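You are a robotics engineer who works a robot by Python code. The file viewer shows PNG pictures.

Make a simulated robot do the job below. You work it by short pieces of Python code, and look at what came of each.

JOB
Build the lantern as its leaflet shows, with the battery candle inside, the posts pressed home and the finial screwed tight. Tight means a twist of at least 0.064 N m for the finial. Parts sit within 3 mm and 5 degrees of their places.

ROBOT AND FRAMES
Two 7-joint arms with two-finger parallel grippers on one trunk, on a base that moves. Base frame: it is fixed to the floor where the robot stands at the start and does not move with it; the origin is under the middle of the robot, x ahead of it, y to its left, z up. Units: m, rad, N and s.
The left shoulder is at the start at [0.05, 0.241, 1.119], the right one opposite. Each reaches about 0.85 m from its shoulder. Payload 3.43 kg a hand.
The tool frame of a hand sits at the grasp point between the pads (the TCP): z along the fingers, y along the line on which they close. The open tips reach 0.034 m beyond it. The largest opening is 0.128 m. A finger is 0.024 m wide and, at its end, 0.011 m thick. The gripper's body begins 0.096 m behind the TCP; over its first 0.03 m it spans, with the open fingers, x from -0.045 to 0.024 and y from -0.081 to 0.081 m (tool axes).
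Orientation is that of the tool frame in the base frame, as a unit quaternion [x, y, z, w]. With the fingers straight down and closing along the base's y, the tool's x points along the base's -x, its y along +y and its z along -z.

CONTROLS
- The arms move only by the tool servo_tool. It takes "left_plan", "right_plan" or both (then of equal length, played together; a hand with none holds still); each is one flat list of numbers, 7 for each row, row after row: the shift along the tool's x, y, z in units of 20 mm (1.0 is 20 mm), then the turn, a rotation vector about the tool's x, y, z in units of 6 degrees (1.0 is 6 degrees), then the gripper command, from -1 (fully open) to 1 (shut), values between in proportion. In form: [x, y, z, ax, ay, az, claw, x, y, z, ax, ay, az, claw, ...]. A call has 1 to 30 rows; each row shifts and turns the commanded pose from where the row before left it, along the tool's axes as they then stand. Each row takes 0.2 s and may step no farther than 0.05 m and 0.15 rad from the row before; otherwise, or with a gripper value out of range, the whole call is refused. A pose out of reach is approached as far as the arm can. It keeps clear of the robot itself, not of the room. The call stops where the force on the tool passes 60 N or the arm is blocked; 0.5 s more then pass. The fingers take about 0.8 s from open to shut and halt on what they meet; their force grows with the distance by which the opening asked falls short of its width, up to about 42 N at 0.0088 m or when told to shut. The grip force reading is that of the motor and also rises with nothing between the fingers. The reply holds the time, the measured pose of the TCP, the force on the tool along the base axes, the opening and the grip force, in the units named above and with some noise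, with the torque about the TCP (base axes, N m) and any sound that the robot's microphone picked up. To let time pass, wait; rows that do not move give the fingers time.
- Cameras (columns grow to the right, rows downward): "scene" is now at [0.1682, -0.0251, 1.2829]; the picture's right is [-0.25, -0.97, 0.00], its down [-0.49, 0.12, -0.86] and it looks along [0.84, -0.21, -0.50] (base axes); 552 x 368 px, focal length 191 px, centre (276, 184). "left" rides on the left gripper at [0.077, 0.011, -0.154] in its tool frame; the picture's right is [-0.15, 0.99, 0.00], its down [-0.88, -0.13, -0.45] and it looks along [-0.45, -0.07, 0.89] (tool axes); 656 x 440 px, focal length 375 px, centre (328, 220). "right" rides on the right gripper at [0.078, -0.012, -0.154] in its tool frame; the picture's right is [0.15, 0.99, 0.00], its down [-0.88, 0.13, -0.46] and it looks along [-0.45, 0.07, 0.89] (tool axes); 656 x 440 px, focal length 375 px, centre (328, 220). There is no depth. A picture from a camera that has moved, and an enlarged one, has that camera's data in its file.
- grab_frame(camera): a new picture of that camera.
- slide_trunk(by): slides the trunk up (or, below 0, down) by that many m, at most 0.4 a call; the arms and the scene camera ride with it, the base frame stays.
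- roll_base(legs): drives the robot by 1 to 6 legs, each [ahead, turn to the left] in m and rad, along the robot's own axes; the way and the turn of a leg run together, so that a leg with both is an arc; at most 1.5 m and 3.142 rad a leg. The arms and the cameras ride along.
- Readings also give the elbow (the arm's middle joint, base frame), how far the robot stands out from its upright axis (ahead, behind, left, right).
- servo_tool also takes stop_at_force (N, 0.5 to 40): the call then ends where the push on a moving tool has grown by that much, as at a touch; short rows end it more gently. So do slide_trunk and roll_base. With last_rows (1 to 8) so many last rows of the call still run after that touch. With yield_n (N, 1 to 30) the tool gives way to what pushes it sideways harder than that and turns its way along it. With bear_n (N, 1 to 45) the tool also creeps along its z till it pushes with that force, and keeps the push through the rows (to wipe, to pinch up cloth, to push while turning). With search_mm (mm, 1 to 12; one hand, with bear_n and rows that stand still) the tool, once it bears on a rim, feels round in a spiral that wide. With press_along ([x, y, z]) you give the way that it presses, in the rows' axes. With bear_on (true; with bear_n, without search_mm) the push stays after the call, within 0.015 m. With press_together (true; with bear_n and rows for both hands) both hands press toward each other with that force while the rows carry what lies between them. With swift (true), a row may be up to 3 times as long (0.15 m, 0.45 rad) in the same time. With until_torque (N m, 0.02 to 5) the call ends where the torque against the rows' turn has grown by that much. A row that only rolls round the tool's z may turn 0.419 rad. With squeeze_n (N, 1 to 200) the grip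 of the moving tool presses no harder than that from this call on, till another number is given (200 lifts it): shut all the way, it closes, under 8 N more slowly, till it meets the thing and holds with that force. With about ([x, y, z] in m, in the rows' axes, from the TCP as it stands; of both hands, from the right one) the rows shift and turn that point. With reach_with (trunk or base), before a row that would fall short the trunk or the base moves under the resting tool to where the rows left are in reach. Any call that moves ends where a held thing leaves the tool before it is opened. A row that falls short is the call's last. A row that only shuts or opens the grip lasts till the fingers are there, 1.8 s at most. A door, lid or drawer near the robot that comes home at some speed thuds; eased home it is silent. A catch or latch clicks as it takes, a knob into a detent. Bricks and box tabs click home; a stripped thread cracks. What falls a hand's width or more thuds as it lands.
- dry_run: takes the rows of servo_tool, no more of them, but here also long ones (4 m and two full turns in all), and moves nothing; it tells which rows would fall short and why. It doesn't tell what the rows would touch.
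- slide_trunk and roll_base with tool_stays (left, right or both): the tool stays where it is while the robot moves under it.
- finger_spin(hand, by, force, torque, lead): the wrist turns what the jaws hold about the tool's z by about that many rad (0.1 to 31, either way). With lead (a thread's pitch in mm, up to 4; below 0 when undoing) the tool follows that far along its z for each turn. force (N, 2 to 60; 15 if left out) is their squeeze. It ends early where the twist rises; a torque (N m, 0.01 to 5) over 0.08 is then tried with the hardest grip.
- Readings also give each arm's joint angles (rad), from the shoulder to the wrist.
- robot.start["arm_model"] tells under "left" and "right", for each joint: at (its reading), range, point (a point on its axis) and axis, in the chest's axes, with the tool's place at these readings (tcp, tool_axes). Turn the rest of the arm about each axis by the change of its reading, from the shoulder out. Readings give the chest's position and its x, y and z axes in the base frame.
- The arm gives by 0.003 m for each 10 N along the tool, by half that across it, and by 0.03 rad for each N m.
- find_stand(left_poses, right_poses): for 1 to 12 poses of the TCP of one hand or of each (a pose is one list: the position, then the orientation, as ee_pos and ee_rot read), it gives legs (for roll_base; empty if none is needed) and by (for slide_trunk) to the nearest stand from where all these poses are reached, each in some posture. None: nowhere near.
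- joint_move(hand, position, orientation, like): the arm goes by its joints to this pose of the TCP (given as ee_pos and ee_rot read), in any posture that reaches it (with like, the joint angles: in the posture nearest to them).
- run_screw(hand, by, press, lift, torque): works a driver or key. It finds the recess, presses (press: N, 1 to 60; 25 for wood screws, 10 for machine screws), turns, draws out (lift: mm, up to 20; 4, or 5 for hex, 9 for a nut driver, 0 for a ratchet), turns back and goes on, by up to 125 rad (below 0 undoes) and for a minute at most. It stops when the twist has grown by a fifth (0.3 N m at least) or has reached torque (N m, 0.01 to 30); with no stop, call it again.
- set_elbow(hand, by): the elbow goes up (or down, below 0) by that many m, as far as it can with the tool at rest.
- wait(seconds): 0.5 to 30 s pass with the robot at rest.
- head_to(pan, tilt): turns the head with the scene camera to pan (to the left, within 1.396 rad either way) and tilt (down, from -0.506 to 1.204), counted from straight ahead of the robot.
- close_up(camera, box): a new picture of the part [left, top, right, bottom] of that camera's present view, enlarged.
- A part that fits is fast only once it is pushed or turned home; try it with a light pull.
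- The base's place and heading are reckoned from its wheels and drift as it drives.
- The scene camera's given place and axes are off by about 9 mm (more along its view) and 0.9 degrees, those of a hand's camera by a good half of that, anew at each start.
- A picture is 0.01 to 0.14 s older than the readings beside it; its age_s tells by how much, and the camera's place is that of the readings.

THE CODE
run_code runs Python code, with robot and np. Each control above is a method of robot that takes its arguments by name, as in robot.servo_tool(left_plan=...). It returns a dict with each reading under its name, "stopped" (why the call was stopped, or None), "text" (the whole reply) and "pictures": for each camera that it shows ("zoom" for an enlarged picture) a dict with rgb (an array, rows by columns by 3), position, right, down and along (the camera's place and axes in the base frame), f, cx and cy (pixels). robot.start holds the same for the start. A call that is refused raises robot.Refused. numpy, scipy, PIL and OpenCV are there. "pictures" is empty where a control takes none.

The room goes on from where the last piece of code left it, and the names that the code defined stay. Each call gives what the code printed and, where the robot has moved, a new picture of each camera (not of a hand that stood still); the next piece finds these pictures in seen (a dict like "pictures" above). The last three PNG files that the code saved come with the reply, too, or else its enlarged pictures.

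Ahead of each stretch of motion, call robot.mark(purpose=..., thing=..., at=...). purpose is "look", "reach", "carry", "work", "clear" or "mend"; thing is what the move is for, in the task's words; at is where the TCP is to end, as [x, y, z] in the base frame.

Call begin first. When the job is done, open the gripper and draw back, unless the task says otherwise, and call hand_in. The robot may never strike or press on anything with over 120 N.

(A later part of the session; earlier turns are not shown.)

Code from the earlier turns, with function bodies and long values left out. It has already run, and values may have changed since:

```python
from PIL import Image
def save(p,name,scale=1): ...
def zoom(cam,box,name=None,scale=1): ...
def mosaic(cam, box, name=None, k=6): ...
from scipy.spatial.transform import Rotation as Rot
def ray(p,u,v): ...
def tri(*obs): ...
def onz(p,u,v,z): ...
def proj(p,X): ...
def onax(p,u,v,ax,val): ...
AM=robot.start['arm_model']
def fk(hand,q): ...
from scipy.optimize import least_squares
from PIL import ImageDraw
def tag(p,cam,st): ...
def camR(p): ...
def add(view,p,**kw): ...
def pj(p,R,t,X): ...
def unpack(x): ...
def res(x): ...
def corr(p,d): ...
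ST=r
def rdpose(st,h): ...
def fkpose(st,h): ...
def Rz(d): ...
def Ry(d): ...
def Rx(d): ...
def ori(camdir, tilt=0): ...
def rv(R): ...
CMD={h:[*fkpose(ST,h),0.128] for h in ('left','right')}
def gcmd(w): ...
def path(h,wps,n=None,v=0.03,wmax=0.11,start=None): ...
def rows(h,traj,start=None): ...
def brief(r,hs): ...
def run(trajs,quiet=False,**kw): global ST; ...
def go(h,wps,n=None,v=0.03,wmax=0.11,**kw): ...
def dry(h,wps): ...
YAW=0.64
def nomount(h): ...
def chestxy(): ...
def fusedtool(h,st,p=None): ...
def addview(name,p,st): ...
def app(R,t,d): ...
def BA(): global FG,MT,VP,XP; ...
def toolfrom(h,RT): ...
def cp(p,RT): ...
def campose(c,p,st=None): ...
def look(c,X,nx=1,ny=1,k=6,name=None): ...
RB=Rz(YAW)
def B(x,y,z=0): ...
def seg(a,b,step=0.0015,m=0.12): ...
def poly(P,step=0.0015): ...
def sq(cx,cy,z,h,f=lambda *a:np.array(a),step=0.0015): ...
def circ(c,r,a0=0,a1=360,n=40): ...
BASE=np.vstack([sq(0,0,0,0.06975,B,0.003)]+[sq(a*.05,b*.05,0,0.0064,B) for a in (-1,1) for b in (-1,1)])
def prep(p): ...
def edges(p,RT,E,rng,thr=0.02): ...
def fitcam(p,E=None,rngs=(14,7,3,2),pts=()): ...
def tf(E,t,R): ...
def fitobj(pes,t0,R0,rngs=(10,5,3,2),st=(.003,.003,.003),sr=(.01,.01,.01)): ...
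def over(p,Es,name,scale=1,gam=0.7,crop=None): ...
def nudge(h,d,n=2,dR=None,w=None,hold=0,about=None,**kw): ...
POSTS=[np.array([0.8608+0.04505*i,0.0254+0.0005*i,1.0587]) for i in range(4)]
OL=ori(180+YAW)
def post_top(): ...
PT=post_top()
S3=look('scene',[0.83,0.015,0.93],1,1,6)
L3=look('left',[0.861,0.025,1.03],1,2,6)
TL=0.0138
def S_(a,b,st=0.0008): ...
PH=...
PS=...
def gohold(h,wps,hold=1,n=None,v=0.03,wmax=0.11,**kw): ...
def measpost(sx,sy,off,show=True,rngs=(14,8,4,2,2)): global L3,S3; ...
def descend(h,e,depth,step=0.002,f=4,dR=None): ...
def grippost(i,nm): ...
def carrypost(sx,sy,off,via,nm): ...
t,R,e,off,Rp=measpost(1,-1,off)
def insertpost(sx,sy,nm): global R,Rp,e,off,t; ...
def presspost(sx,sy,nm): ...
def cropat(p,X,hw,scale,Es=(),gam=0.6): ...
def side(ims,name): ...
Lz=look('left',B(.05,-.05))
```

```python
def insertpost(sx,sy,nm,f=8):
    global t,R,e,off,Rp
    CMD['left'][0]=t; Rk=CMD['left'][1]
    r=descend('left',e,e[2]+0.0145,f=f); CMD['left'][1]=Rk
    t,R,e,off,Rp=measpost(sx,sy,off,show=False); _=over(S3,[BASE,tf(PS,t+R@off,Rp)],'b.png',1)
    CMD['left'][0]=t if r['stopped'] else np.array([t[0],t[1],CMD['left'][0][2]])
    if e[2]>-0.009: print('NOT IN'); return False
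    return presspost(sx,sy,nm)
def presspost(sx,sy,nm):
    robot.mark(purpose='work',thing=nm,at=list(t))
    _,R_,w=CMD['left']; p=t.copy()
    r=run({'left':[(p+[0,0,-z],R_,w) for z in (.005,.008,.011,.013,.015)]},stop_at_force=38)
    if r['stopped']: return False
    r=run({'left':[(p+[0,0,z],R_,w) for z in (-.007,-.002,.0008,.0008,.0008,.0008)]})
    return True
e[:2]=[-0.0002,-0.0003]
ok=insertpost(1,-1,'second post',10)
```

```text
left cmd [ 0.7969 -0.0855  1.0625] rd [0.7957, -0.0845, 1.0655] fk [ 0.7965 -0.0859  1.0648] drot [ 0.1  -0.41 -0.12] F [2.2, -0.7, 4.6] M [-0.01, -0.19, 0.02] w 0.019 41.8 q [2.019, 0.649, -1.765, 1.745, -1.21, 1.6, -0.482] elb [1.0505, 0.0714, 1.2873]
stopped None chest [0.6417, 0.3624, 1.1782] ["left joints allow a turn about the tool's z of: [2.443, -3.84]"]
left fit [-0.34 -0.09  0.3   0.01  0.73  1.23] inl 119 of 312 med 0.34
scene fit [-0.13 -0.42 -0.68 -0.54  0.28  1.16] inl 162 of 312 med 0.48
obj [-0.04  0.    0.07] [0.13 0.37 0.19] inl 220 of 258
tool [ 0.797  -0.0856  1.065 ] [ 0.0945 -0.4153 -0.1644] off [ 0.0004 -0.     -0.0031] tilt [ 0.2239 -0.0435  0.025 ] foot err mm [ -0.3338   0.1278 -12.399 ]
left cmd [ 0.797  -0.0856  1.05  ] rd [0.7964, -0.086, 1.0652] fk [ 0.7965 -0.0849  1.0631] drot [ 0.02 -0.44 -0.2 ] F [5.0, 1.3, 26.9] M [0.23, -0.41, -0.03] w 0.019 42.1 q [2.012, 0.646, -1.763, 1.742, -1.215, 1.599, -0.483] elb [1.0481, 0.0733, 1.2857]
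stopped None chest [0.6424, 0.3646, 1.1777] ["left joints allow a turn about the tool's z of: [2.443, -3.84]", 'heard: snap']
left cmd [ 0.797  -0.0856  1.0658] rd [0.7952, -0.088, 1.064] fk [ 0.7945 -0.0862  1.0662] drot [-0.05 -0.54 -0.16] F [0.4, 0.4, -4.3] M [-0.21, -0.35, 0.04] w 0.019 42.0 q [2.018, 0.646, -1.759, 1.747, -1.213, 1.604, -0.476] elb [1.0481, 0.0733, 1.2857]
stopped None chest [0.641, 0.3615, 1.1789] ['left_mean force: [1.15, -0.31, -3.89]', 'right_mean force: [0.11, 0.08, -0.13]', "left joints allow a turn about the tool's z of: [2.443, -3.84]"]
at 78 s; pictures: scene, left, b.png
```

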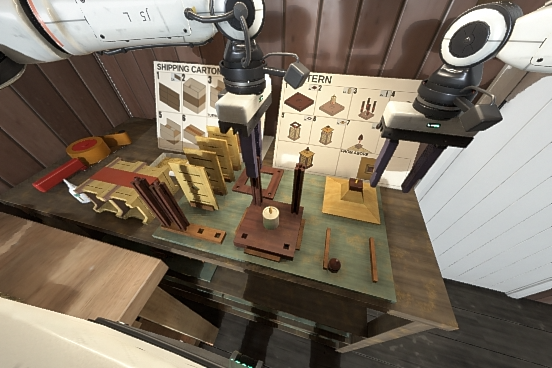

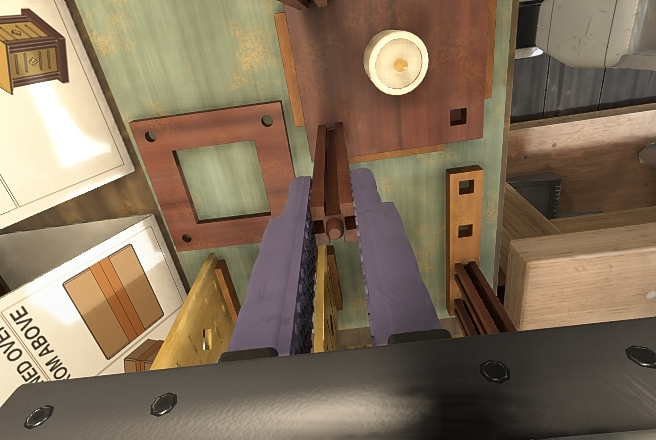

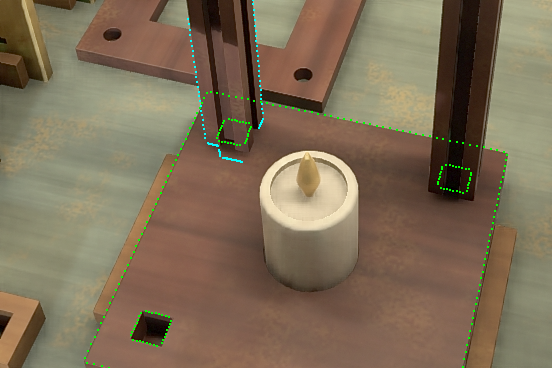

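```python
robot.mark(purpose='clear',thing='second post',at=[0.83,-0.085,1.066])
p=CMD['left'][0]-[0,0,.0012]
run({'left':[(p,OL,0.0),(p,OL,0.04)]},quiet=True)
CMD['left'][1]=Ry(-0.3)@OL
robot.mark(purpose='reach',thing='third post',at=list(POSTS[2]-[0,0,.004]))
gohold('left',[([0.83,-0.084,1.066],OL,None),([0.88,0.02,1.06],None,None),([0.915,0.026,1.056],None,None),(POSTS[2]-[0,0,.004],None,0.036)],v=0.025)
off=grippost(2,'third post')
carrypost(-1,1,off,[(0.76,0.022)],'third post')
t,R,e,off,Rp=measpost(-1,1,off)
```

```text
left cmd [0.9509 0.0264 1.0547] rd [0.9479, 0.0257, 1.0544] fk [0.949  0.0262 1.0555] drot [ 0.09  0.22 -0.09] F [0.1, -0.7, 0.1] M [0.0, -0.02, 0.06] w 0.0363 0.1 q [2.094, 1.306, -1.73, 2.203, -1.25, 1.766, -0.628] elb [1.1773, 0.2152, 1.2272]
stopped None chest [0.6408, 0.3618, 1.1792] ["left joints allow a turn about the tool's z of: [2.269, -3.665]"]
grip err [-2.2349 -0.2067 -3.7435]
left cmd [0.9509 0.0264 1.0547] rd [0.948, 0.0257, 1.0542] fk [0.9492 0.0262 1.0555] drot [ 0.09  0.22 -0.08] F [0.4, -0.1, -0.4] M [0.01, 0.02, 0.02] w 0.0186 42.2 q [2.094, 1.306, -1.73, 2.203, -1.25, 1.766, -0.628] elb [1.1773, 0.2152, 1.2272]
stopped None chest [0.6409, 0.3618, 1.1792] ['left_mean force: [-0.1, 0.19, 0.54]', 'right_mean force: [-0.04, -0.27, 0.01]', "left joints allow a turn about the tool's z of: [2.269, -3.665]"]
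left cmd [0.6944 0.0137 1.0803] rd [0.6951, 0.0121, 1.0843] fk [0.6936 0.0124 1.0836] drot [ 0.02  0.29 -0.2 ] F [-0.2, -0.5, 0.0] M [-0.02, -0.02, 0.01] w 0.0186 42.2 q [2.121, 0.44, -1.689, 1.943, -1.063, 1.506, -0.091] elb [0.9909, 0.0585, 1.3275]
stopped None chest [0.6409, 0.3618, 1.1787] ["left joints allow a turn about the tool's z of: [2.967, -3.84]"]
left fit [-0.4   0.54 -0.5  -0.18  0.37  1.89] inl 172 of 312 med 0.45
scene fit [-0.17 -0.58 -0.8  -0.39  0.35  1.3 ] inl 217 of 312 med 0.43
obj [-0.51 -0.08 -0.79] [ 0.1  -0.09  0.28] inl 209 of 258
tool [0.6959 0.0126 1.0825] [ 0.0357  0.1996 -0.1555] off [-0.0009 -0.0001 -0.004 ] tilt [0.1366 0.1091 0.1224] foot err mm [ 0.6572 -0.8164  5.9601]
at 85 s; pictures: scene, left, a.png, b.png
```

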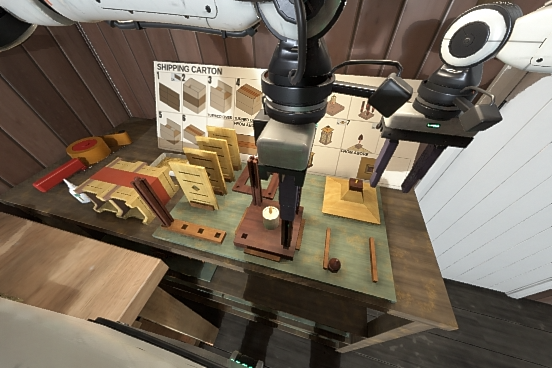

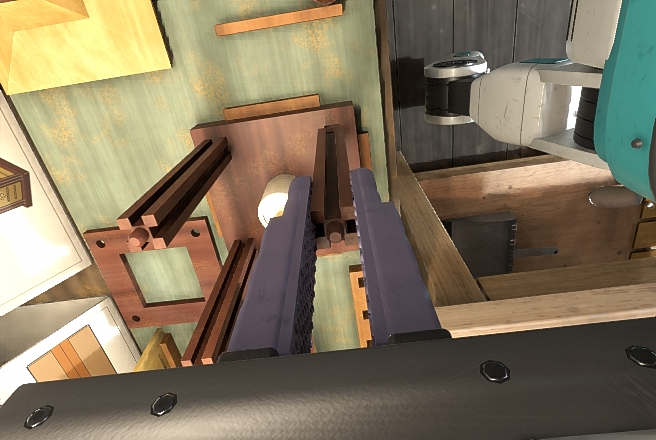

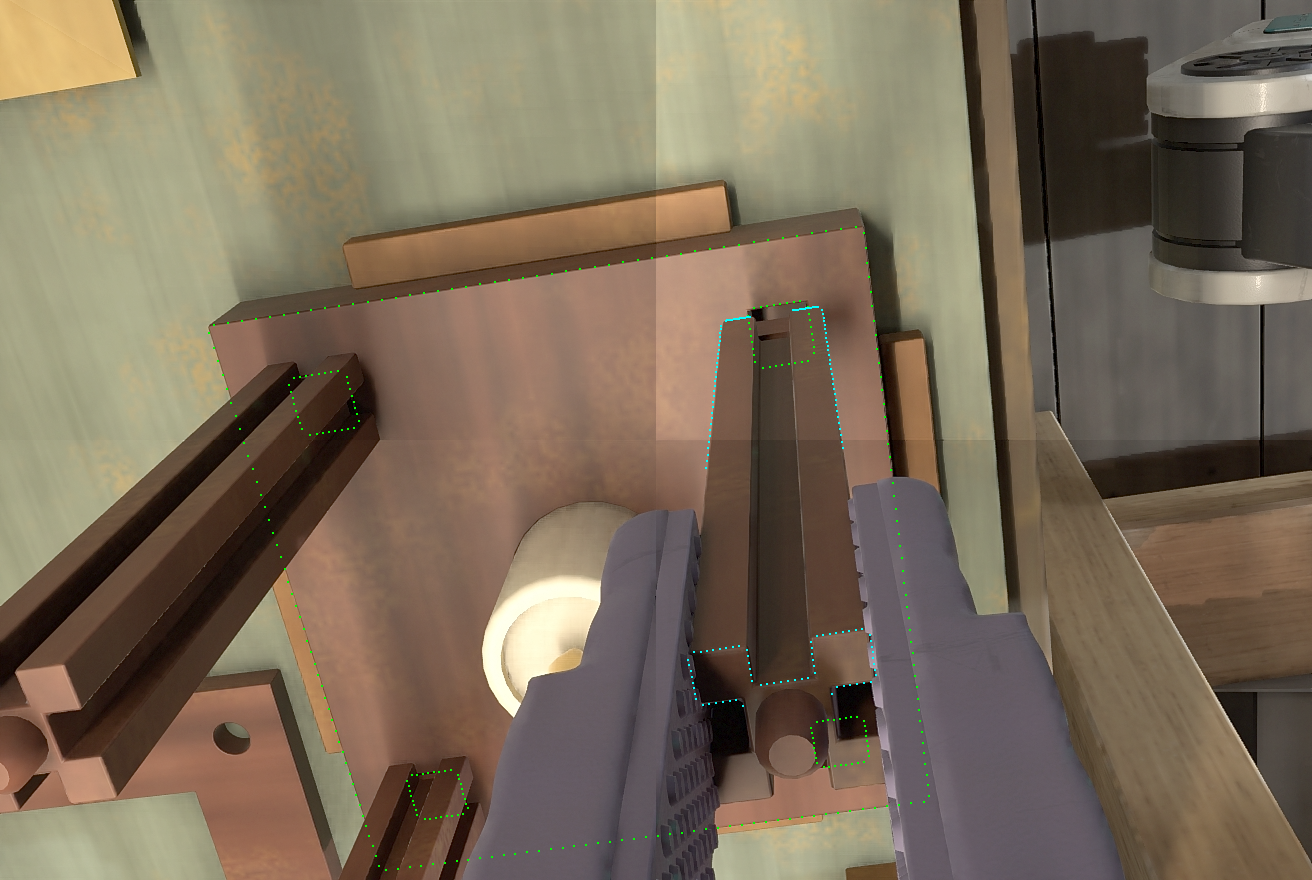

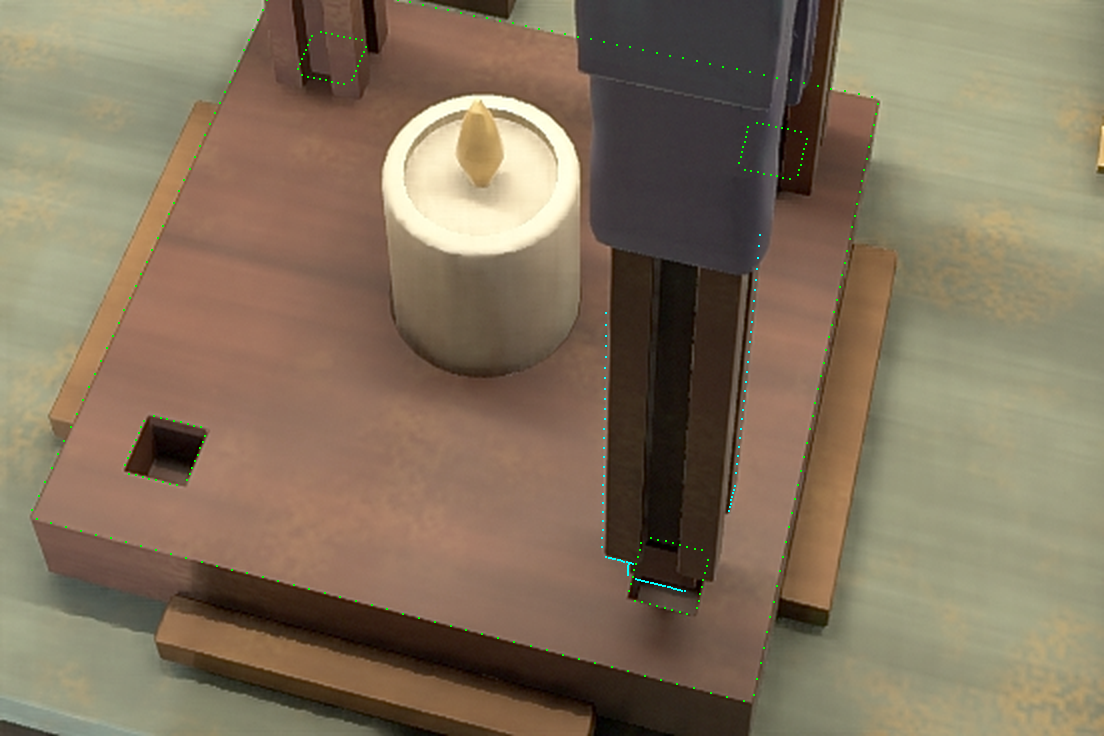

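```python
e[:2]*=0.85
ok=insertpost(-1,1,'third post',10)
```

```text
left cmd [0.6953 0.0133 1.0615] rd [0.6943, 0.0127, 1.0642] fk [0.6928 0.0133 1.0635] drot [ 0.01  0.15 -0.24] F [1.3, -2.1, 7.2] M [-0.03, -0.12, 0.03] w 0.0186 41.4 q [2.089, 0.436, -1.712, 1.972, -1.105, 1.471, -0.07] elb [0.9922, 0.0513, 1.3222]
stopped None chest [0.641, 0.3619, 1.1788] ["left joints allow a turn about the tool's z of: [2.967, -3.84]", 'heard: snap']
left fit [-0.63  0.76 -0.23  0.25  0.64  1.52] inl 161 of 312 med 0.4
scene fit [ 0.03 -0.37 -0.5  -0.55  0.33  1.24] inl 203 of 312 med 0.48
obj [ 0.82 -0.14 -1.71] [0.21 0.09 0.3 ] inl 202 of 258
tool [0.6951 0.0133 1.0629] [ 0.0078  0.0838 -0.1617] off [-0.0017 -0.0002 -0.0023] tilt [0.2171 0.1718 0.1359] foot err mm [  0.4662   0.024  -15.3632]
left cmd [0.6951 0.0133 1.0479] rd [0.6941, 0.0128, 1.0641] fk [0.6932 0.0136 1.0641] drot [-0.21  0.06 -0.16] F [4.2, -2.2, 37.3] M [0.2, -0.35, -0.03] w 0.0186 42.3 q [2.086, 0.435, -1.712, 1.969, -1.11, 1.473, -0.07] elb [0.9891, 0.0542, 1.3189]
stopped None chest [0.6412, 0.3639, 1.1794] ["left joints allow a turn about the tool's z of: [2.967, -3.84]"]
left cmd [0.6951 0.0133 1.0637] rd [0.6943, 0.0127, 1.0642] fk [0.6932 0.0142 1.0639] drot [-0.1   0.19 -0.26] F [0.3, -2.1, 2.7] M [-0.16, -0.06, 0.04] w 0.0186 41.8 q [2.087, 0.438, -1.707, 1.976, -1.108, 1.473, -0.066] elb [0.9889, 0.0531, 1.3161]
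stopped None chest [0.6412, 0.3621, 1.1789] ['left_mean force: [0.21, -2.36, 1.81]', 'right_mean force: [0.13, 0.08, -0.19]', "left joints allow a turn about the tool's z of: [2.967, -3.84]"]
at 91 s; pictures: scene, left, b.png
```

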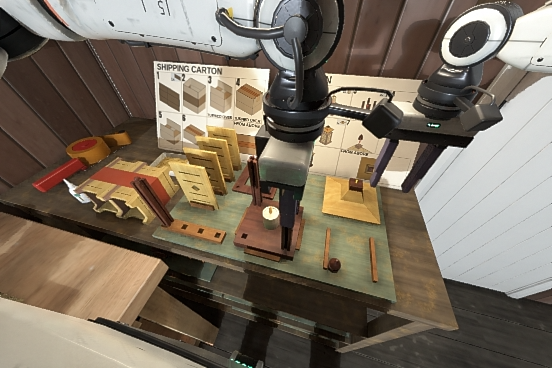

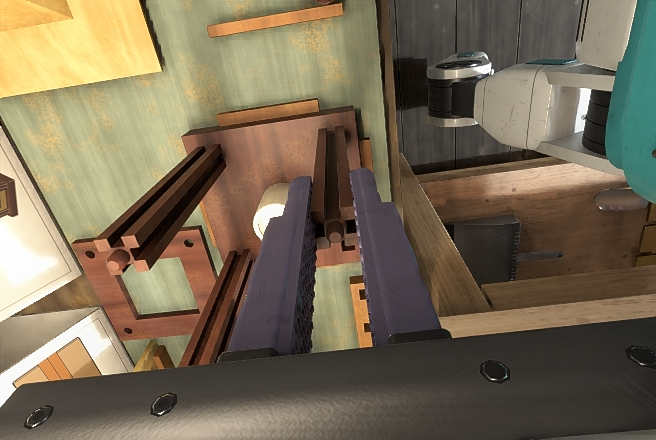

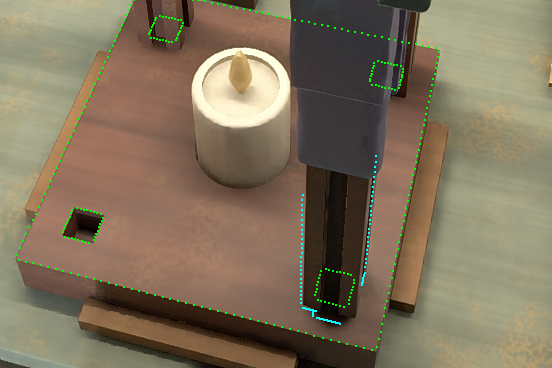

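```python
r=nudge('left',[0,0,.002],n=1,hold=3)
assert r['left_mean force'][2]<-1.5
robot.mark(purpose='clear',thing='third post',at=[0.73,0.014,1.065])
p=CMD['left'][0]-[0,0,.0012]
run({'left':[(p,OL,0.0),(p,OL,0.04)]},quiet=True)
robot.mark(purpose='reach',thing='fourth post',at=list(POSTS[3]-[0,0,.004]))
gohold('left',[([0.74,0.014,1.064],OL,None),([0.95,0.0268,1.056],None,None),(POSTS[3]-[0,0,.004],None,0.036)],v=0.03)
off=grippost(3,'fourth post')
carrypost(1,1,off,[(0.83,0.017)],'fourth post')
t,R,e,off,Rp=measpost(1,1,off)
```

```text
left cmd [0.6951 0.0133 1.0657] rd [0.6932, 0.0141, 1.0643] fk [0.6936 0.0145 1.0638] drot [-0.03  0.09 -0.25] F [0.4, 0.0, -3.4] M [-0.14, -0.05, -0.03] w 0.0186 41.9 q [2.087, 0.438, -1.707, 1.976, -1.107, 1.475, -0.066] elb [0.9897, 0.0505, 1.3166]
stopped None chest [0.6412, 0.3621, 1.1789] ['left_mean force: [0.17, -1.06, -2.95]', 'right_mean force: [-0.28, 0.18, -0.31]', "left joints allow a turn about the tool's z of: [2.967, -3.84]"]
left cmd [0.996  0.0269 1.0547] rd [0.9924, 0.0266, 1.0541] fk [0.9934 0.0261 1.0555] drot [ 0.13 -0.01 -0.23] F [-0.6, 0.4, -0.8] M [-0.02, -0.01, -0.01] w 0.0372 0.0 q [2.149, 1.412, -1.785, 2.154, -1.293, 1.819, -0.782] elb [1.1836, 0.2442, 1.2119]
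stopped None chest [0.6411, 0.3622, 1.1792] ["left joints allow a turn about the tool's z of: [2.094, -3.665]"]
grip err [-3.019  -0.4871 -3.886 ]
left cmd [0.999  0.0274 1.0547] rd [0.9961, 0.0263, 1.0542] fk [0.9964 0.0262 1.0545] drot [ 0.05  0.03 -0.18] F [0.4, 0.2, -0.1] M [0.0, -0.04, 0.06] w 0.0189 42.0 q [2.147, 1.421, -1.785, 2.152, -1.299, 1.82, -0.792] elb [1.1838, 0.2467, 1.2111]
stopped None chest [0.6411, 0.3623, 1.1792] ['left_mean force: [-0.01, 0.47, 0.12]', 'right_mean force: [0.01, -0.17, -0.55]', "left joints allow a turn about the tool's z of: [2.094, -3.665]"]
left cmd [0.7971 0.0149 1.0798] rd [0.795, 0.014, 1.0788] fk [0.7948 0.0159 1.0796] drot [ 0.25 -0.11 -0.2 ] F [0.8, 0.4, -0.9] M [-0.03, -0.02, 0.0] w 0.0189 41.7 q [2.143, 0.775, -1.73, 2.114, -1.094, 1.58, -0.241] elb [1.0824, 0.1076, 1.3054]
stopped None chest [0.6404, 0.3618, 1.1799] ["left joints allow a turn about the tool's z of: [2.793, -3.665]"]
left fit [-0.36 -0.08 -0.12 -0.35  0.68  1.2 ] inl 103 of 312 med 0.17
scene fit [ 0.26 -0.35 -0.52 -0.29 -0.15  1.62] inl 187 of 312 med 0.47
obj [ 0.47 -0.33 -1.18] [0.34 0.22 0.12] inl 181 of 258
tool [0.7965 0.0147 1.0786] [ 0.1336 -0.1361 -0.1673] off [ 0.0008 -0.0003 -0.004 ] tilt [ 0.4762  0.0844 -0.0445] foot err mm [-0.3564  0.8873  2.1183]
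at 100 s; pictures: scene, left, a.png, b.png
```

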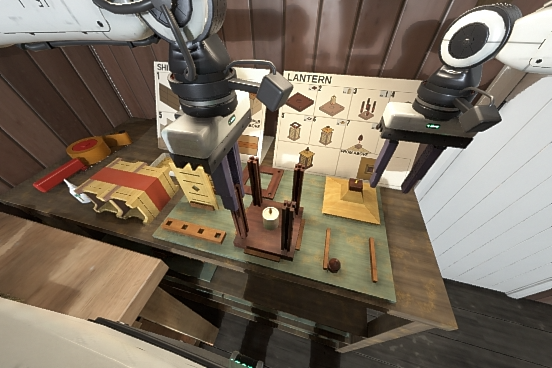

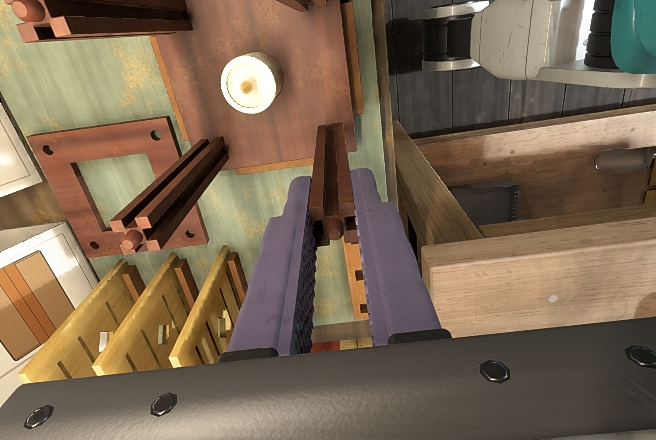

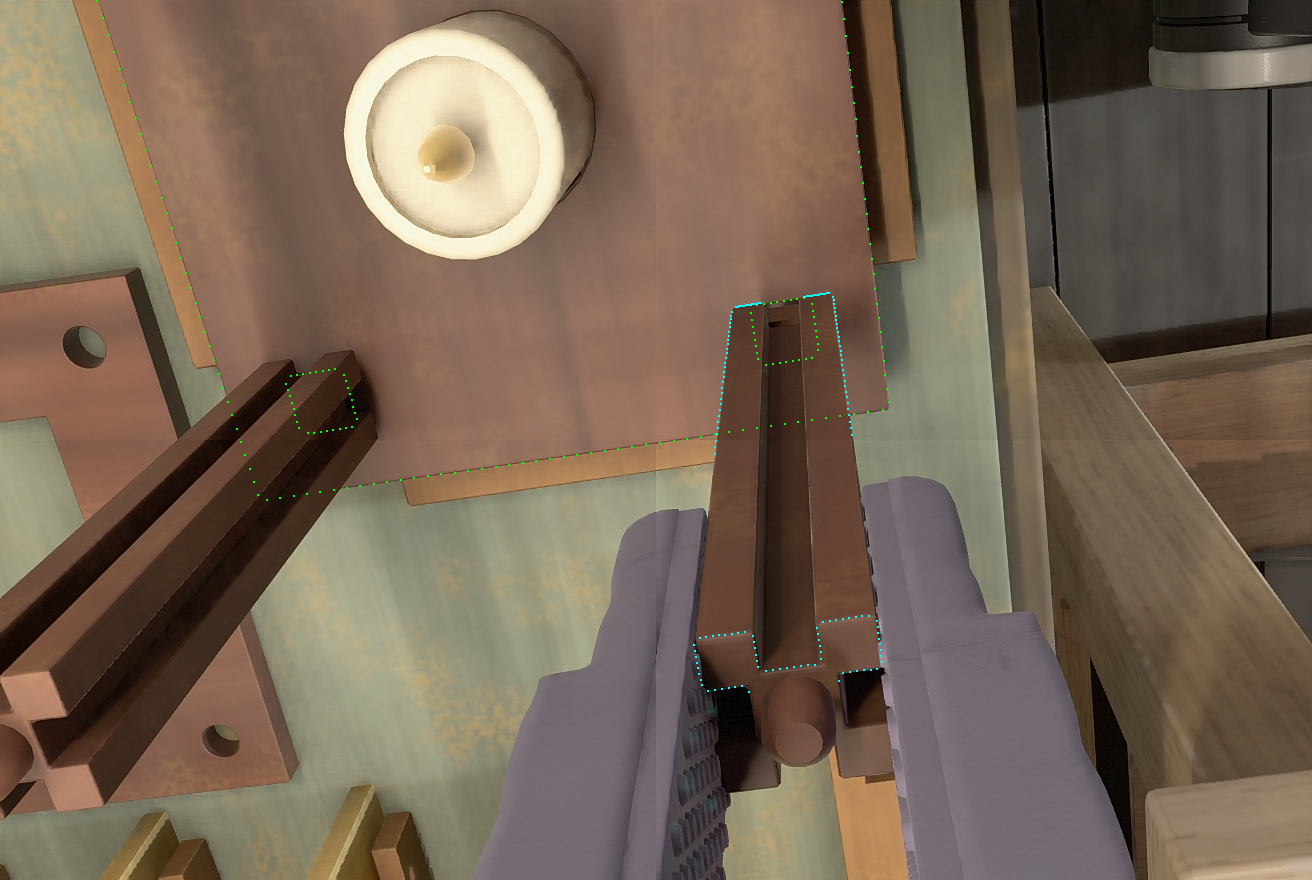

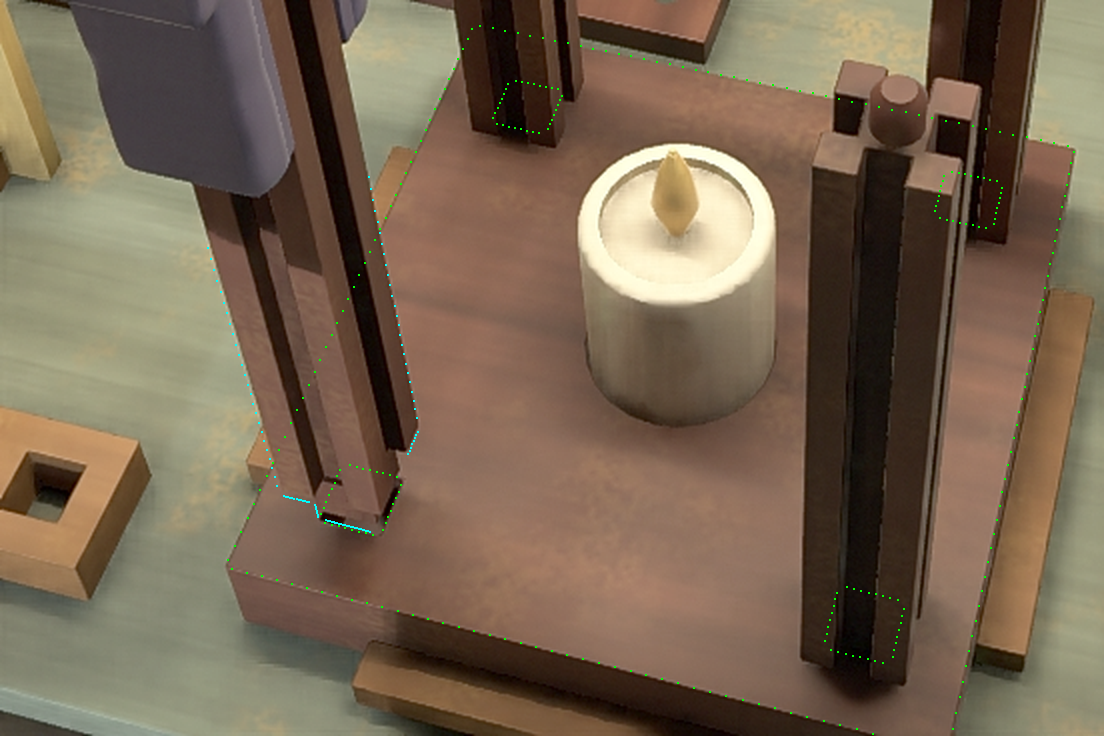

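```python
tp,Rp=fitobj([(L3,PH),(S3,np.vstack([PS]*2))],t+R@np.array([0.0012,-.0002,-.0055]),Rp,rngs=(4,3,2,2),st=(.001,.001,.0003))
e=tp+Rp@[0,0,-.15-TL]-B(.05,.05);print(e*1000)
e=np.array([-0.0006,0.0007,0.0035])
CMD['left'][0]=t; Rk=CMD['left'][1]
r=descend('left',e,e[2]+0.0135,f=10); CMD['left'][1]=Rk
```

```text
obj [-0.17  0.02 -0.27] [-0.02 -0.13  0.31] inl 265 of 360
[-0.5723  0.9807  3.334 ]
left cmd [0.7971 0.014  1.0611] rd [0.7965, 0.0159, 1.0637] fk [0.7955 0.0158 1.0634] drot [-0.27  0.04 -0.33] F [-0.7, -1.4, 2.6] M [-0.27, 0.04, -0.04] w 0.0189 42.2 q [2.114, 0.787, -1.745, 2.147, -1.14, 1.548, -0.229] elb [1.0843, 0.1053, 1.2959]
stopped None chest [0.6403, 0.3618, 1.1799] ["left joints allow a turn about the tool's z of: [2.793, -3.665]"]
at 102 s; pictures: scene, left
```

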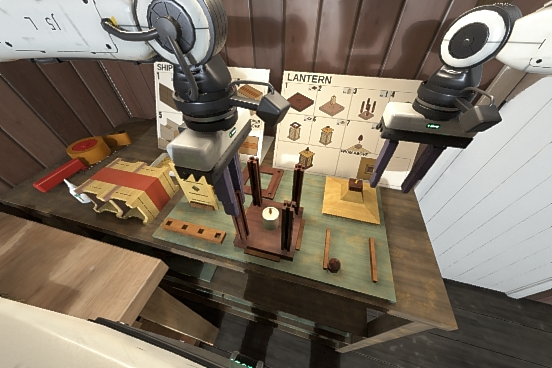

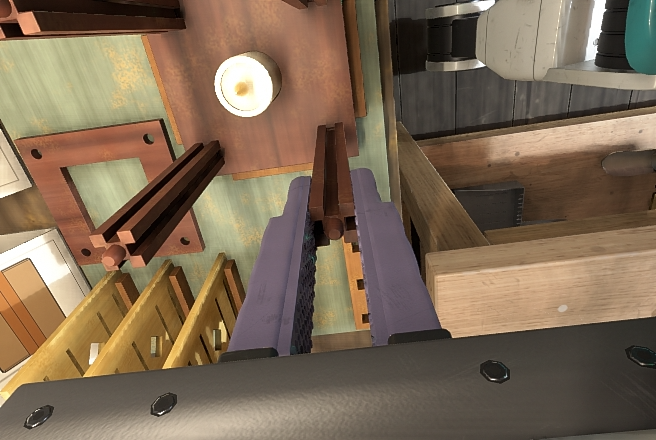

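```python
robot.mark(purpose='work',thing='fourth post',at=[0.796,0.015,1.062])
p,R_,w=CMD['left']
r=run({'left':[(p+[0,0,-z],R_,w) for z in (.003,.006,.009,.011)]},stop_at_force=38)
r=run({'left':[(p+[0,0,z],R_,w) for z in (-.005,0,.003,.003,.003,.003)]})
```

```text
left cmd [0.7971 0.014  1.0501] rd [0.7955, 0.0151, 1.0628] fk [0.7955 0.015  1.0626] drot [-0.17  0.04 -0.23] F [1.4, -0.8, 26.7] M [0.18, -0.13, 0.0] w 0.0189 41.6 q [2.105, 0.785, -1.745, 2.14, -1.145, 1.548, -0.232] elb [1.082, 0.1046, 1.2956]
stopped None chest [0.6404, 0.3631, 1.1803] ["left joints allow a turn about the tool's z of: [2.793, -3.665]", 'heard: snap']
left cmd [0.7971 0.014  1.0641] rd [0.7972, 0.0143, 1.0635] fk [0.7966 0.0149 1.0632] drot [ 0.14  0.05 -0.22] F [-2.2, -2.1, -6.7] M [-0.04, 0.04, 0.05] w 0.0189 41.3 q [2.128, 0.785, -1.759, 2.138, -1.127, 1.545, -0.239] elb [1.0823, 0.1043, 1.2969]
stopped None chest [0.6409, 0.3614, 1.1783] ['left_mean force: [-1.8, -2.02, -7.29]', 'right_mean force: [0.05, -0.04, -0.27]', "left joints allow a turn about the tool's z of: [2.793, -3.665]"]
at 105 s; pictures: scene
```

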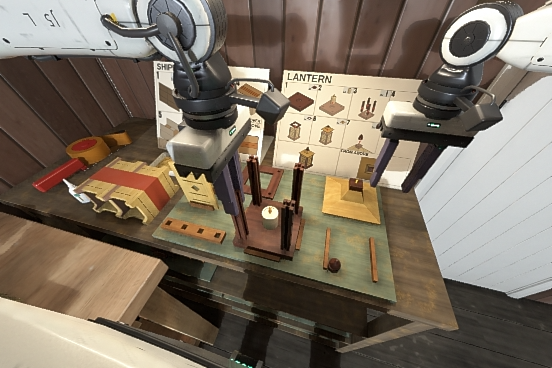

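```python
t,R=fusedtool('left',ST)
S4=look('scene',t+R@[0.05,0,-0.19],2,2,6,'a.png')
Rm,tm=nomount('left')
G=[]
for z in np.arange(-.24,-.13,.02):
    for x in np.arange(0.04,.14,.02): G.append([*(t+R@[x,.012,z]),0,0,1])
G=np.array(G)
im=over(S4,[G],None); d=ImageDraw.Draw(im)
for g in G:
    u,v=pj(S4,*S4['RT'],g[:3]); l=R.T@(g[:3]-t); d.ellipse([u-3,v-3,u+3,v+3],fill='lime'); d.text((u+4,v),f'{l[0]*1000:.0f},{l[2]*1000:.0f}',fill='yellow')
im.save('a.png')
```

```text
at 105 s; pictures: a.png
```

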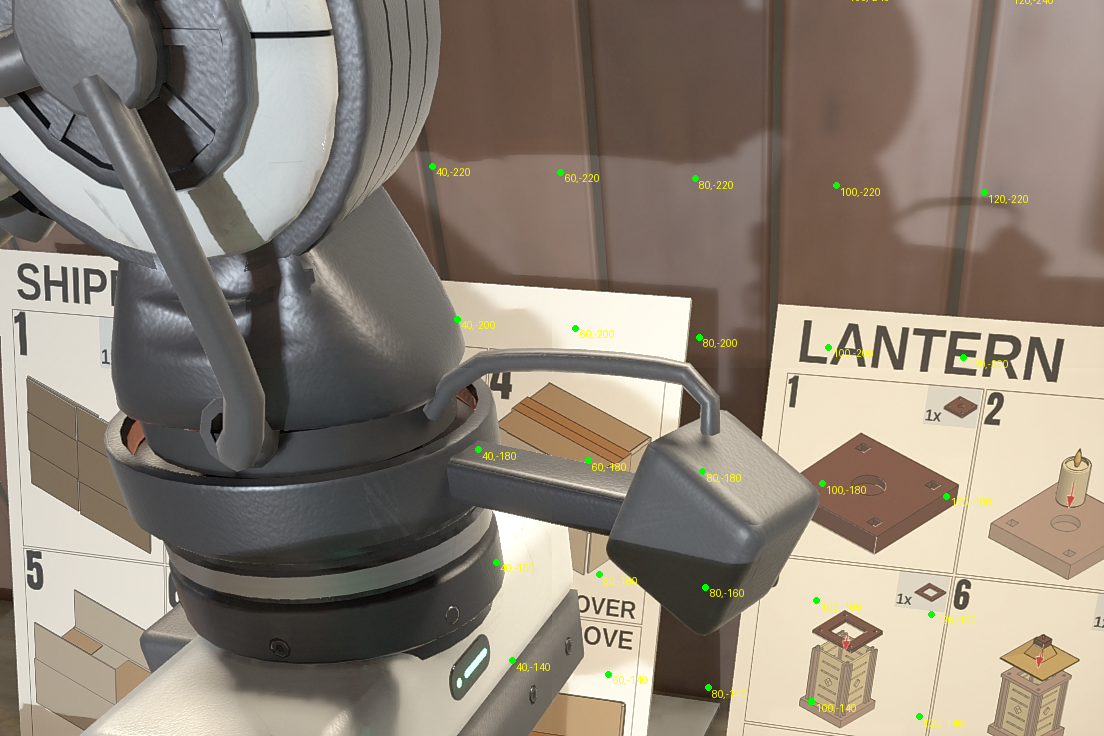

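```python
PANS=[np.array([0.9470+0.00055*i,-0.0539-0.0559*i,1.0440]) for i in range(4)]
PHt=0.1493; PW=0.089; PTh=0.005
def tcp_for(top,Rp,Rt,xt,d): return top+Rp@[xt,0,-d]-Rt@[0,0,.034]
O1=ori(180+YAW,-68)
g1=tcp_for(PANS[0],RB,O1,-.026,.005); f1=tcp_for(B(0,-.05,PHt),RB,O1,-.026,.005); print(g1,f1)
print(dry('left',[([0.84,0.014,1.07],OL,.04),(g1+[0,0,.04],O1,.025),(g1,None,None),(g1+[0,0,.05],None,None),(g1+[-.05,0,.19],None,None),(f1+[0,0,.165],None,None),(f1,None,None)]))
def ik(h,p,R,q0=None,chest=None):
    Cm=np.array(ST['chest axes']).T; c=np.array(ST['chest position']) if chest is None else chest
    q0=np.array(ST[h+'_joint angles'] if q0 is None else q0); rg=np.array(AM[h]['range'])
    def f(q):
        a,b,_=fk(h,q); return np.r_[(Cm@a+c-p)*10,Rot.from_matrix(Cm@b@R.T).as_rotvec()*3,(q-q0)*.02]
    s=least_squares(f,np.clip(q0,rg[:,0]+1e-3,rg[:,1]-1e-3),bounds=(rg[:,0],rg[:,1])); pts=fk(h,s.x)[2]@Cm.T+c
    return s.x,np.linalg.norm(s.fun[:6]),pts[3],pts[5]
def simik(h,wps):
    q=None;tr=[];R=CMD[h][1]
    for p,R_ in wps:
        R=R if R_ is None else R_
        q,err,el,wr=ik(h,np.array(p),R,q); print(np.round(p,3),q.round(2),round(err,3),'elb',el.round(3),'wr',wr.round(3))
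simik('left',[([0.88,0,1.08],ori(180,-30)),(g1,O1),(g1+[-.05,0,.19],None),(f1+[0,0,.165],None),(f1,None)])
```

```text
[ 0.9525 -0.0538  1.0517] [ 0.7525 -0.0856  1.0737]
every row is in reach
[0.88 0.   1.08] [ 2.06  1.37 -1.74  2.07 -0.95  1.43 -0.82] 0.0 elb [1.18  0.229 1.214] wr [ 0.998 -0.     1.284]
[ 0.953 -0.054  1.052] [ 1.72  1.45 -1.86  1.55 -0.35  1.4  -1.65] 0.0 elb [1.186 0.246 1.181] wr [ 1.171 -0.051  1.14 ]
[ 0.903 -0.054  1.242] [ 2.06  1.34 -1.68  1.58 -0.34  1.46 -1.12] 0.0 elb [1.177 0.222 1.219] wr [ 1.121 -0.051  1.33 ]
[ 0.752 -0.086  1.239] [ 2.03  1.07 -1.69  1.72 -0.36  1.06 -1.02] 0.0 elb [1.141 0.153 1.25 ] wr [ 0.971 -0.083  1.327]
[ 0.752 -0.086  1.074] [ 1.7   1.13 -1.79  1.84 -0.39  0.86 -1.38] 0.0 elb [1.151 0.155 1.194] wr [ 0.971 -0.083  1.162]
at 105 s; pictures: scene
```

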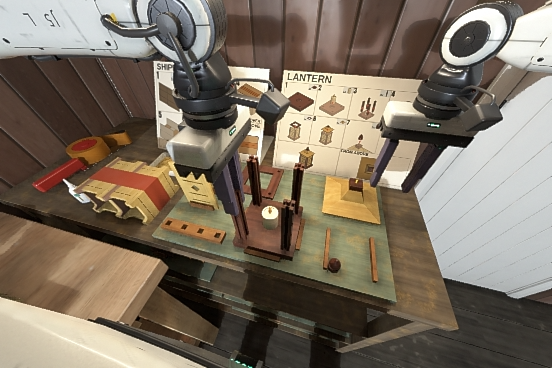

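```python
robot.mark(purpose='clear',thing='fourth post',at=[0.835,0.014,1.07])
p=CMD['left'][0]-[0,0,.0015]
run({'left':[(p,OL,0.0),(p,OL,0.04)]},quiet=True)
CMD['left'][1]=Rz(-0.2)@OL
robot.mark(purpose='reach',thing='first panel',at=list(g1))
gohold('left',[([0.832,0.014,1.072],OL,None),([0.88,-0.005,1.098],ori(180+YAW,-25),None),(g1+[0,0,.028],O1,.025)],wmax=0.12)
def box_edges(which):
    w,h,t_=PW/2,PHt,PTh/2; D={}
    for sy,n in ((1,'f'),(-1,'b')):
        D['t'+n]=seg([-w,sy*t_,0],[w,sy*t_,0],.002); D['b'+n]=seg([-w,sy*t_,-h],[w,sy*t_,-h],.002)
        D['p'+n]=seg([w,sy*t_,0],[w,sy*t_,-h],.003); D['m'+n]=seg([-w,sy*t_,0],[-w,sy*t_,-h],.003)
    for sx,n in ((1,'p'),(-1,'m')):
        D['t'+n]=seg([sx*w,-t_,0],[sx*w,t_,0],.0005); D['e'+n]=seg([sx*w,-t_,-h],[sx*w,t_,-h],.0005)
    return np.vstack([D[k] for k in which.split()])
TOPS=np.vstack([tf(PT,B(a*.05,b*.05,.15),RB) for a in (-1,1) for b in (-1,1)])
BOUT=sq(0,0,0,0.06975,B,0.003)
L3=look('left',[0.86,-0.045,1.05],2,2,3); fitcam(L3,np.vstack([TOPS,BOUT]))
S3=look('scene',[0.83,-0.03,1.0],2,2,6); fitcam(S3,np.vstack([TOPS,BOUT]),rngs=(5,3,2))
EH=box_edges('tf tb tm'); ES=box_edges('tf tb pf mb')
tp,Rp=fitobj([(L3,EH),(S3,ES)],PANS[0],RB,rngs=(8,4,2),st=(.001,.001,.001)); print(tp)
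t,R=toolfrom('left',L3['RT']); print(t,rv(R@O1.T))
over(L3,[TOPS,BOUT,tf(EH,tp,Rp)],'a.png');_=over(S3,[TOPS[::2],BOUT,tf(ES,tp,Rp)],'b.png')
```

```text
left cmd [ 0.9525 -0.0538  1.0797] rd [0.951, -0.0522, 1.0811] fk [ 0.9524 -0.0526  1.0817] drot [0.28 0.2  0.18] F [0.2, -0.1, 0.2] M [-0.02, 0.0, -0.06] w 0.0248 0.0 q [1.702, 1.459, -1.747, 1.566, -0.363, 1.431, -1.559] elb [1.1878, 0.2501, 1.1796]
stopped None chest [0.6421, 0.3621, 1.1792] ["left joints allow a turn about the tool's z of: [1.396, -4.538]"]
left fit [-1.29 -1.89 -0.5   0.16  0.68  1.38] inl 615 of 760 med 0.48
scene fit [ 0.6   0.02 -0.66  0.31  0.04  0.94] inl 645 of 760 med 0.46
obj [-0.68 -0.11  0.35] [ 0.07 -0.09  0.61] inl 172 of 284
[ 0.9463 -0.054   1.0444]
[ 0.9512 -0.0529  1.0799] [0.2492 0.1476 0.3151]
at 108 s; pictures: scene, left, a.png, b.png
```

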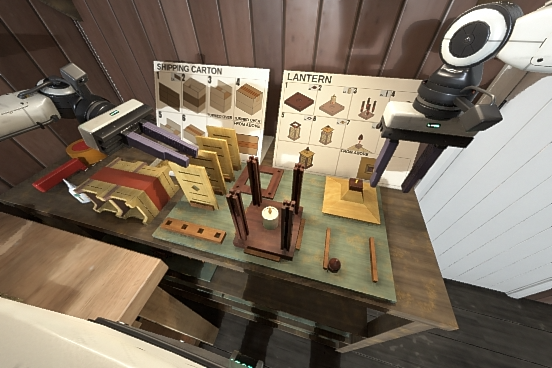

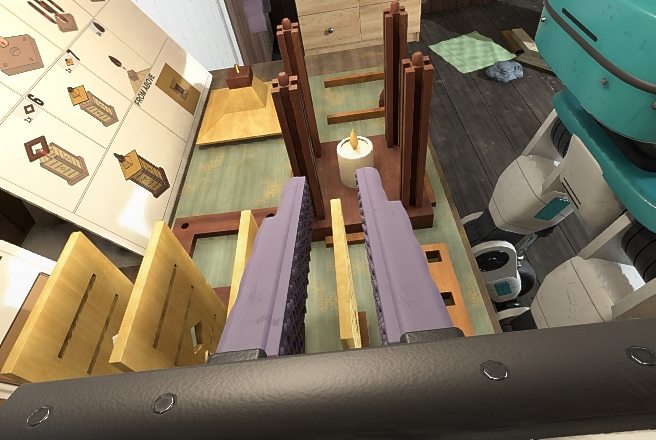

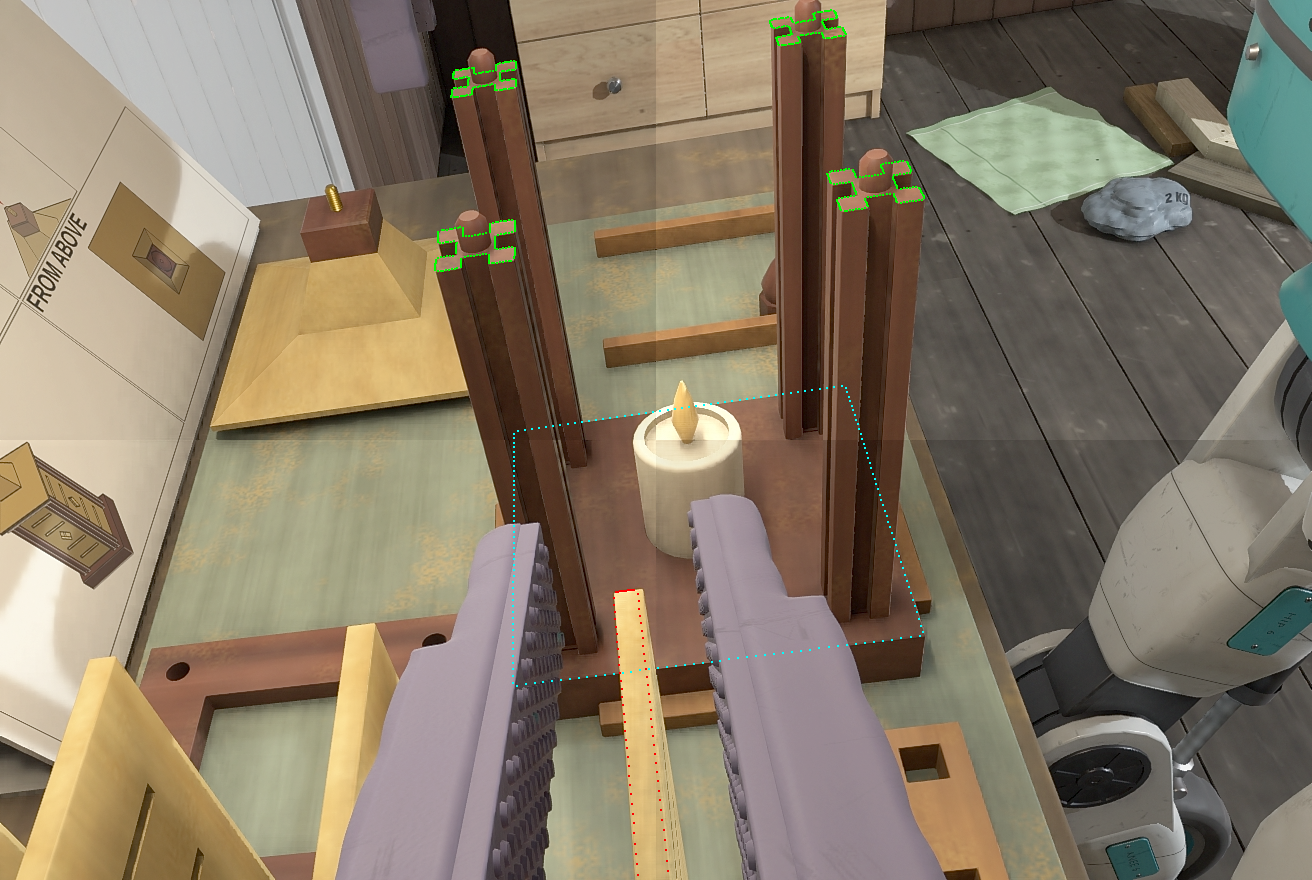

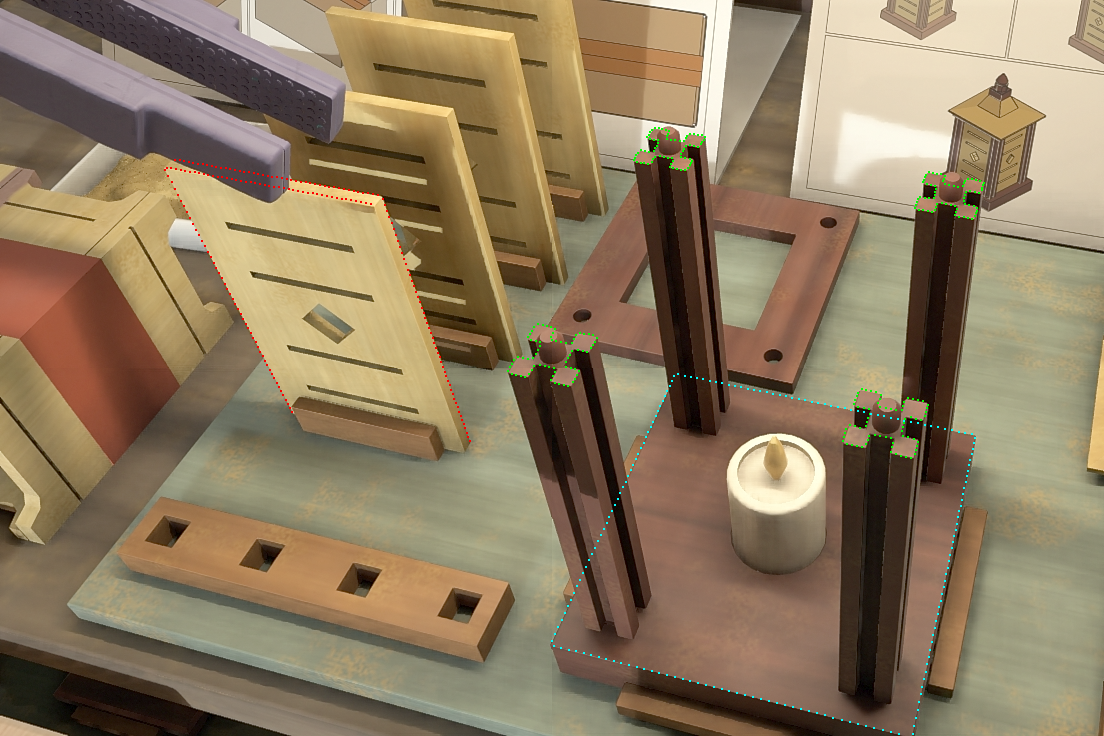

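```python
CMD['left'][:2]=t,R
g1=tcp_for(tp,RB,O1,-.026,.006)
gohold('left',[(g1,O1,0.018)],v=0.015)
r=go('left',[(None,None,0.0)],n=1,squeeze_n=200)
REF=np.vstack([TOPS,BOUT])
L3=look('left',[0.86,-0.045,1.03],2,2,3); fitcam(L3,REF)
S3=look('scene',[0.83,-0.03,1.0],2,2,6); fitcam(S3,REF,rngs=(5,3,2))
t,R=toolfrom('left',L3['RT']); print(t,rv(R@O1.T))
tp,Rp=fitobj([(L3,EH),(S3,ES)],tp,RB,rngs=(8,4,2),st=(.001,.001,.001)); print(tp,R.T@(tp-t))
over(L3,[TOPS,BOUT,tf(EH,tp,Rp)],'a.png');_=over(S3,[TOPS[::2],BOUT,tf(ES,tp,Rp)],'b.png')
```

```text
left cmd [ 0.9518 -0.054   1.0511] rd [0.9518, -0.0547, 1.0498] fk [ 0.9524 -0.0553  1.05  ] drot [-0.03  0.13 -0.14] F [0.2, 0.7, -0.3] M [-0.02, -0.01, -0.01] w 0.0176 0.1 q [1.628, 1.44, -1.775, 1.543, -0.353, 1.401, -1.663] elb [1.1862, 0.2464, 1.179]
stopped None chest [0.6416, 0.3617, 1.1823] ["left joints allow a turn about the tool's z of: [1.396, -4.712]"]
left cmd [ 0.9518 -0.054   1.0511] rd [0.9519, -0.0548, 1.0499] fk [ 0.9523 -0.0553  1.05  ] drot [-0.03  0.13 -0.14] F [0.3, -0.1, 1.3] M [0.0, -0.01, -0.02] w 0.0049 42.9 q [1.628, 1.44, -1.775, 1.543, -0.353, 1.401, -1.663] elb [1.1867, 0.2435, 1.1806]
stopped None chest [0.6415, 0.3617, 1.1823] ['left_mean force: [0.03, -0.23, 0.21]', 'right_mean force: [0.04, -0.23, 0.23]', "left joints allow a turn about the tool's z of: [1.396, -4.712]"]
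left fit [-0.   -1.03  0.29 -0.    0.3   0.59] inl 370 of 760 med 0.45
scene fit [ 0.57  0.07 -0.54  0.29  0.12  0.77] inl 660 of 760 med 0.43
[ 0.9519 -0.0552  1.0494] [-0.1476  0.16   -0.115 ]
obj [-0.62 -0.07  0.19] [-0.54 -0.89  0.89] inl 167 of 284
[ 0.9457 -0.0541  1.0445] [-0.0022  0.0011  0.0075]
at 111 s; pictures: scene, left, a.png, b.png
```

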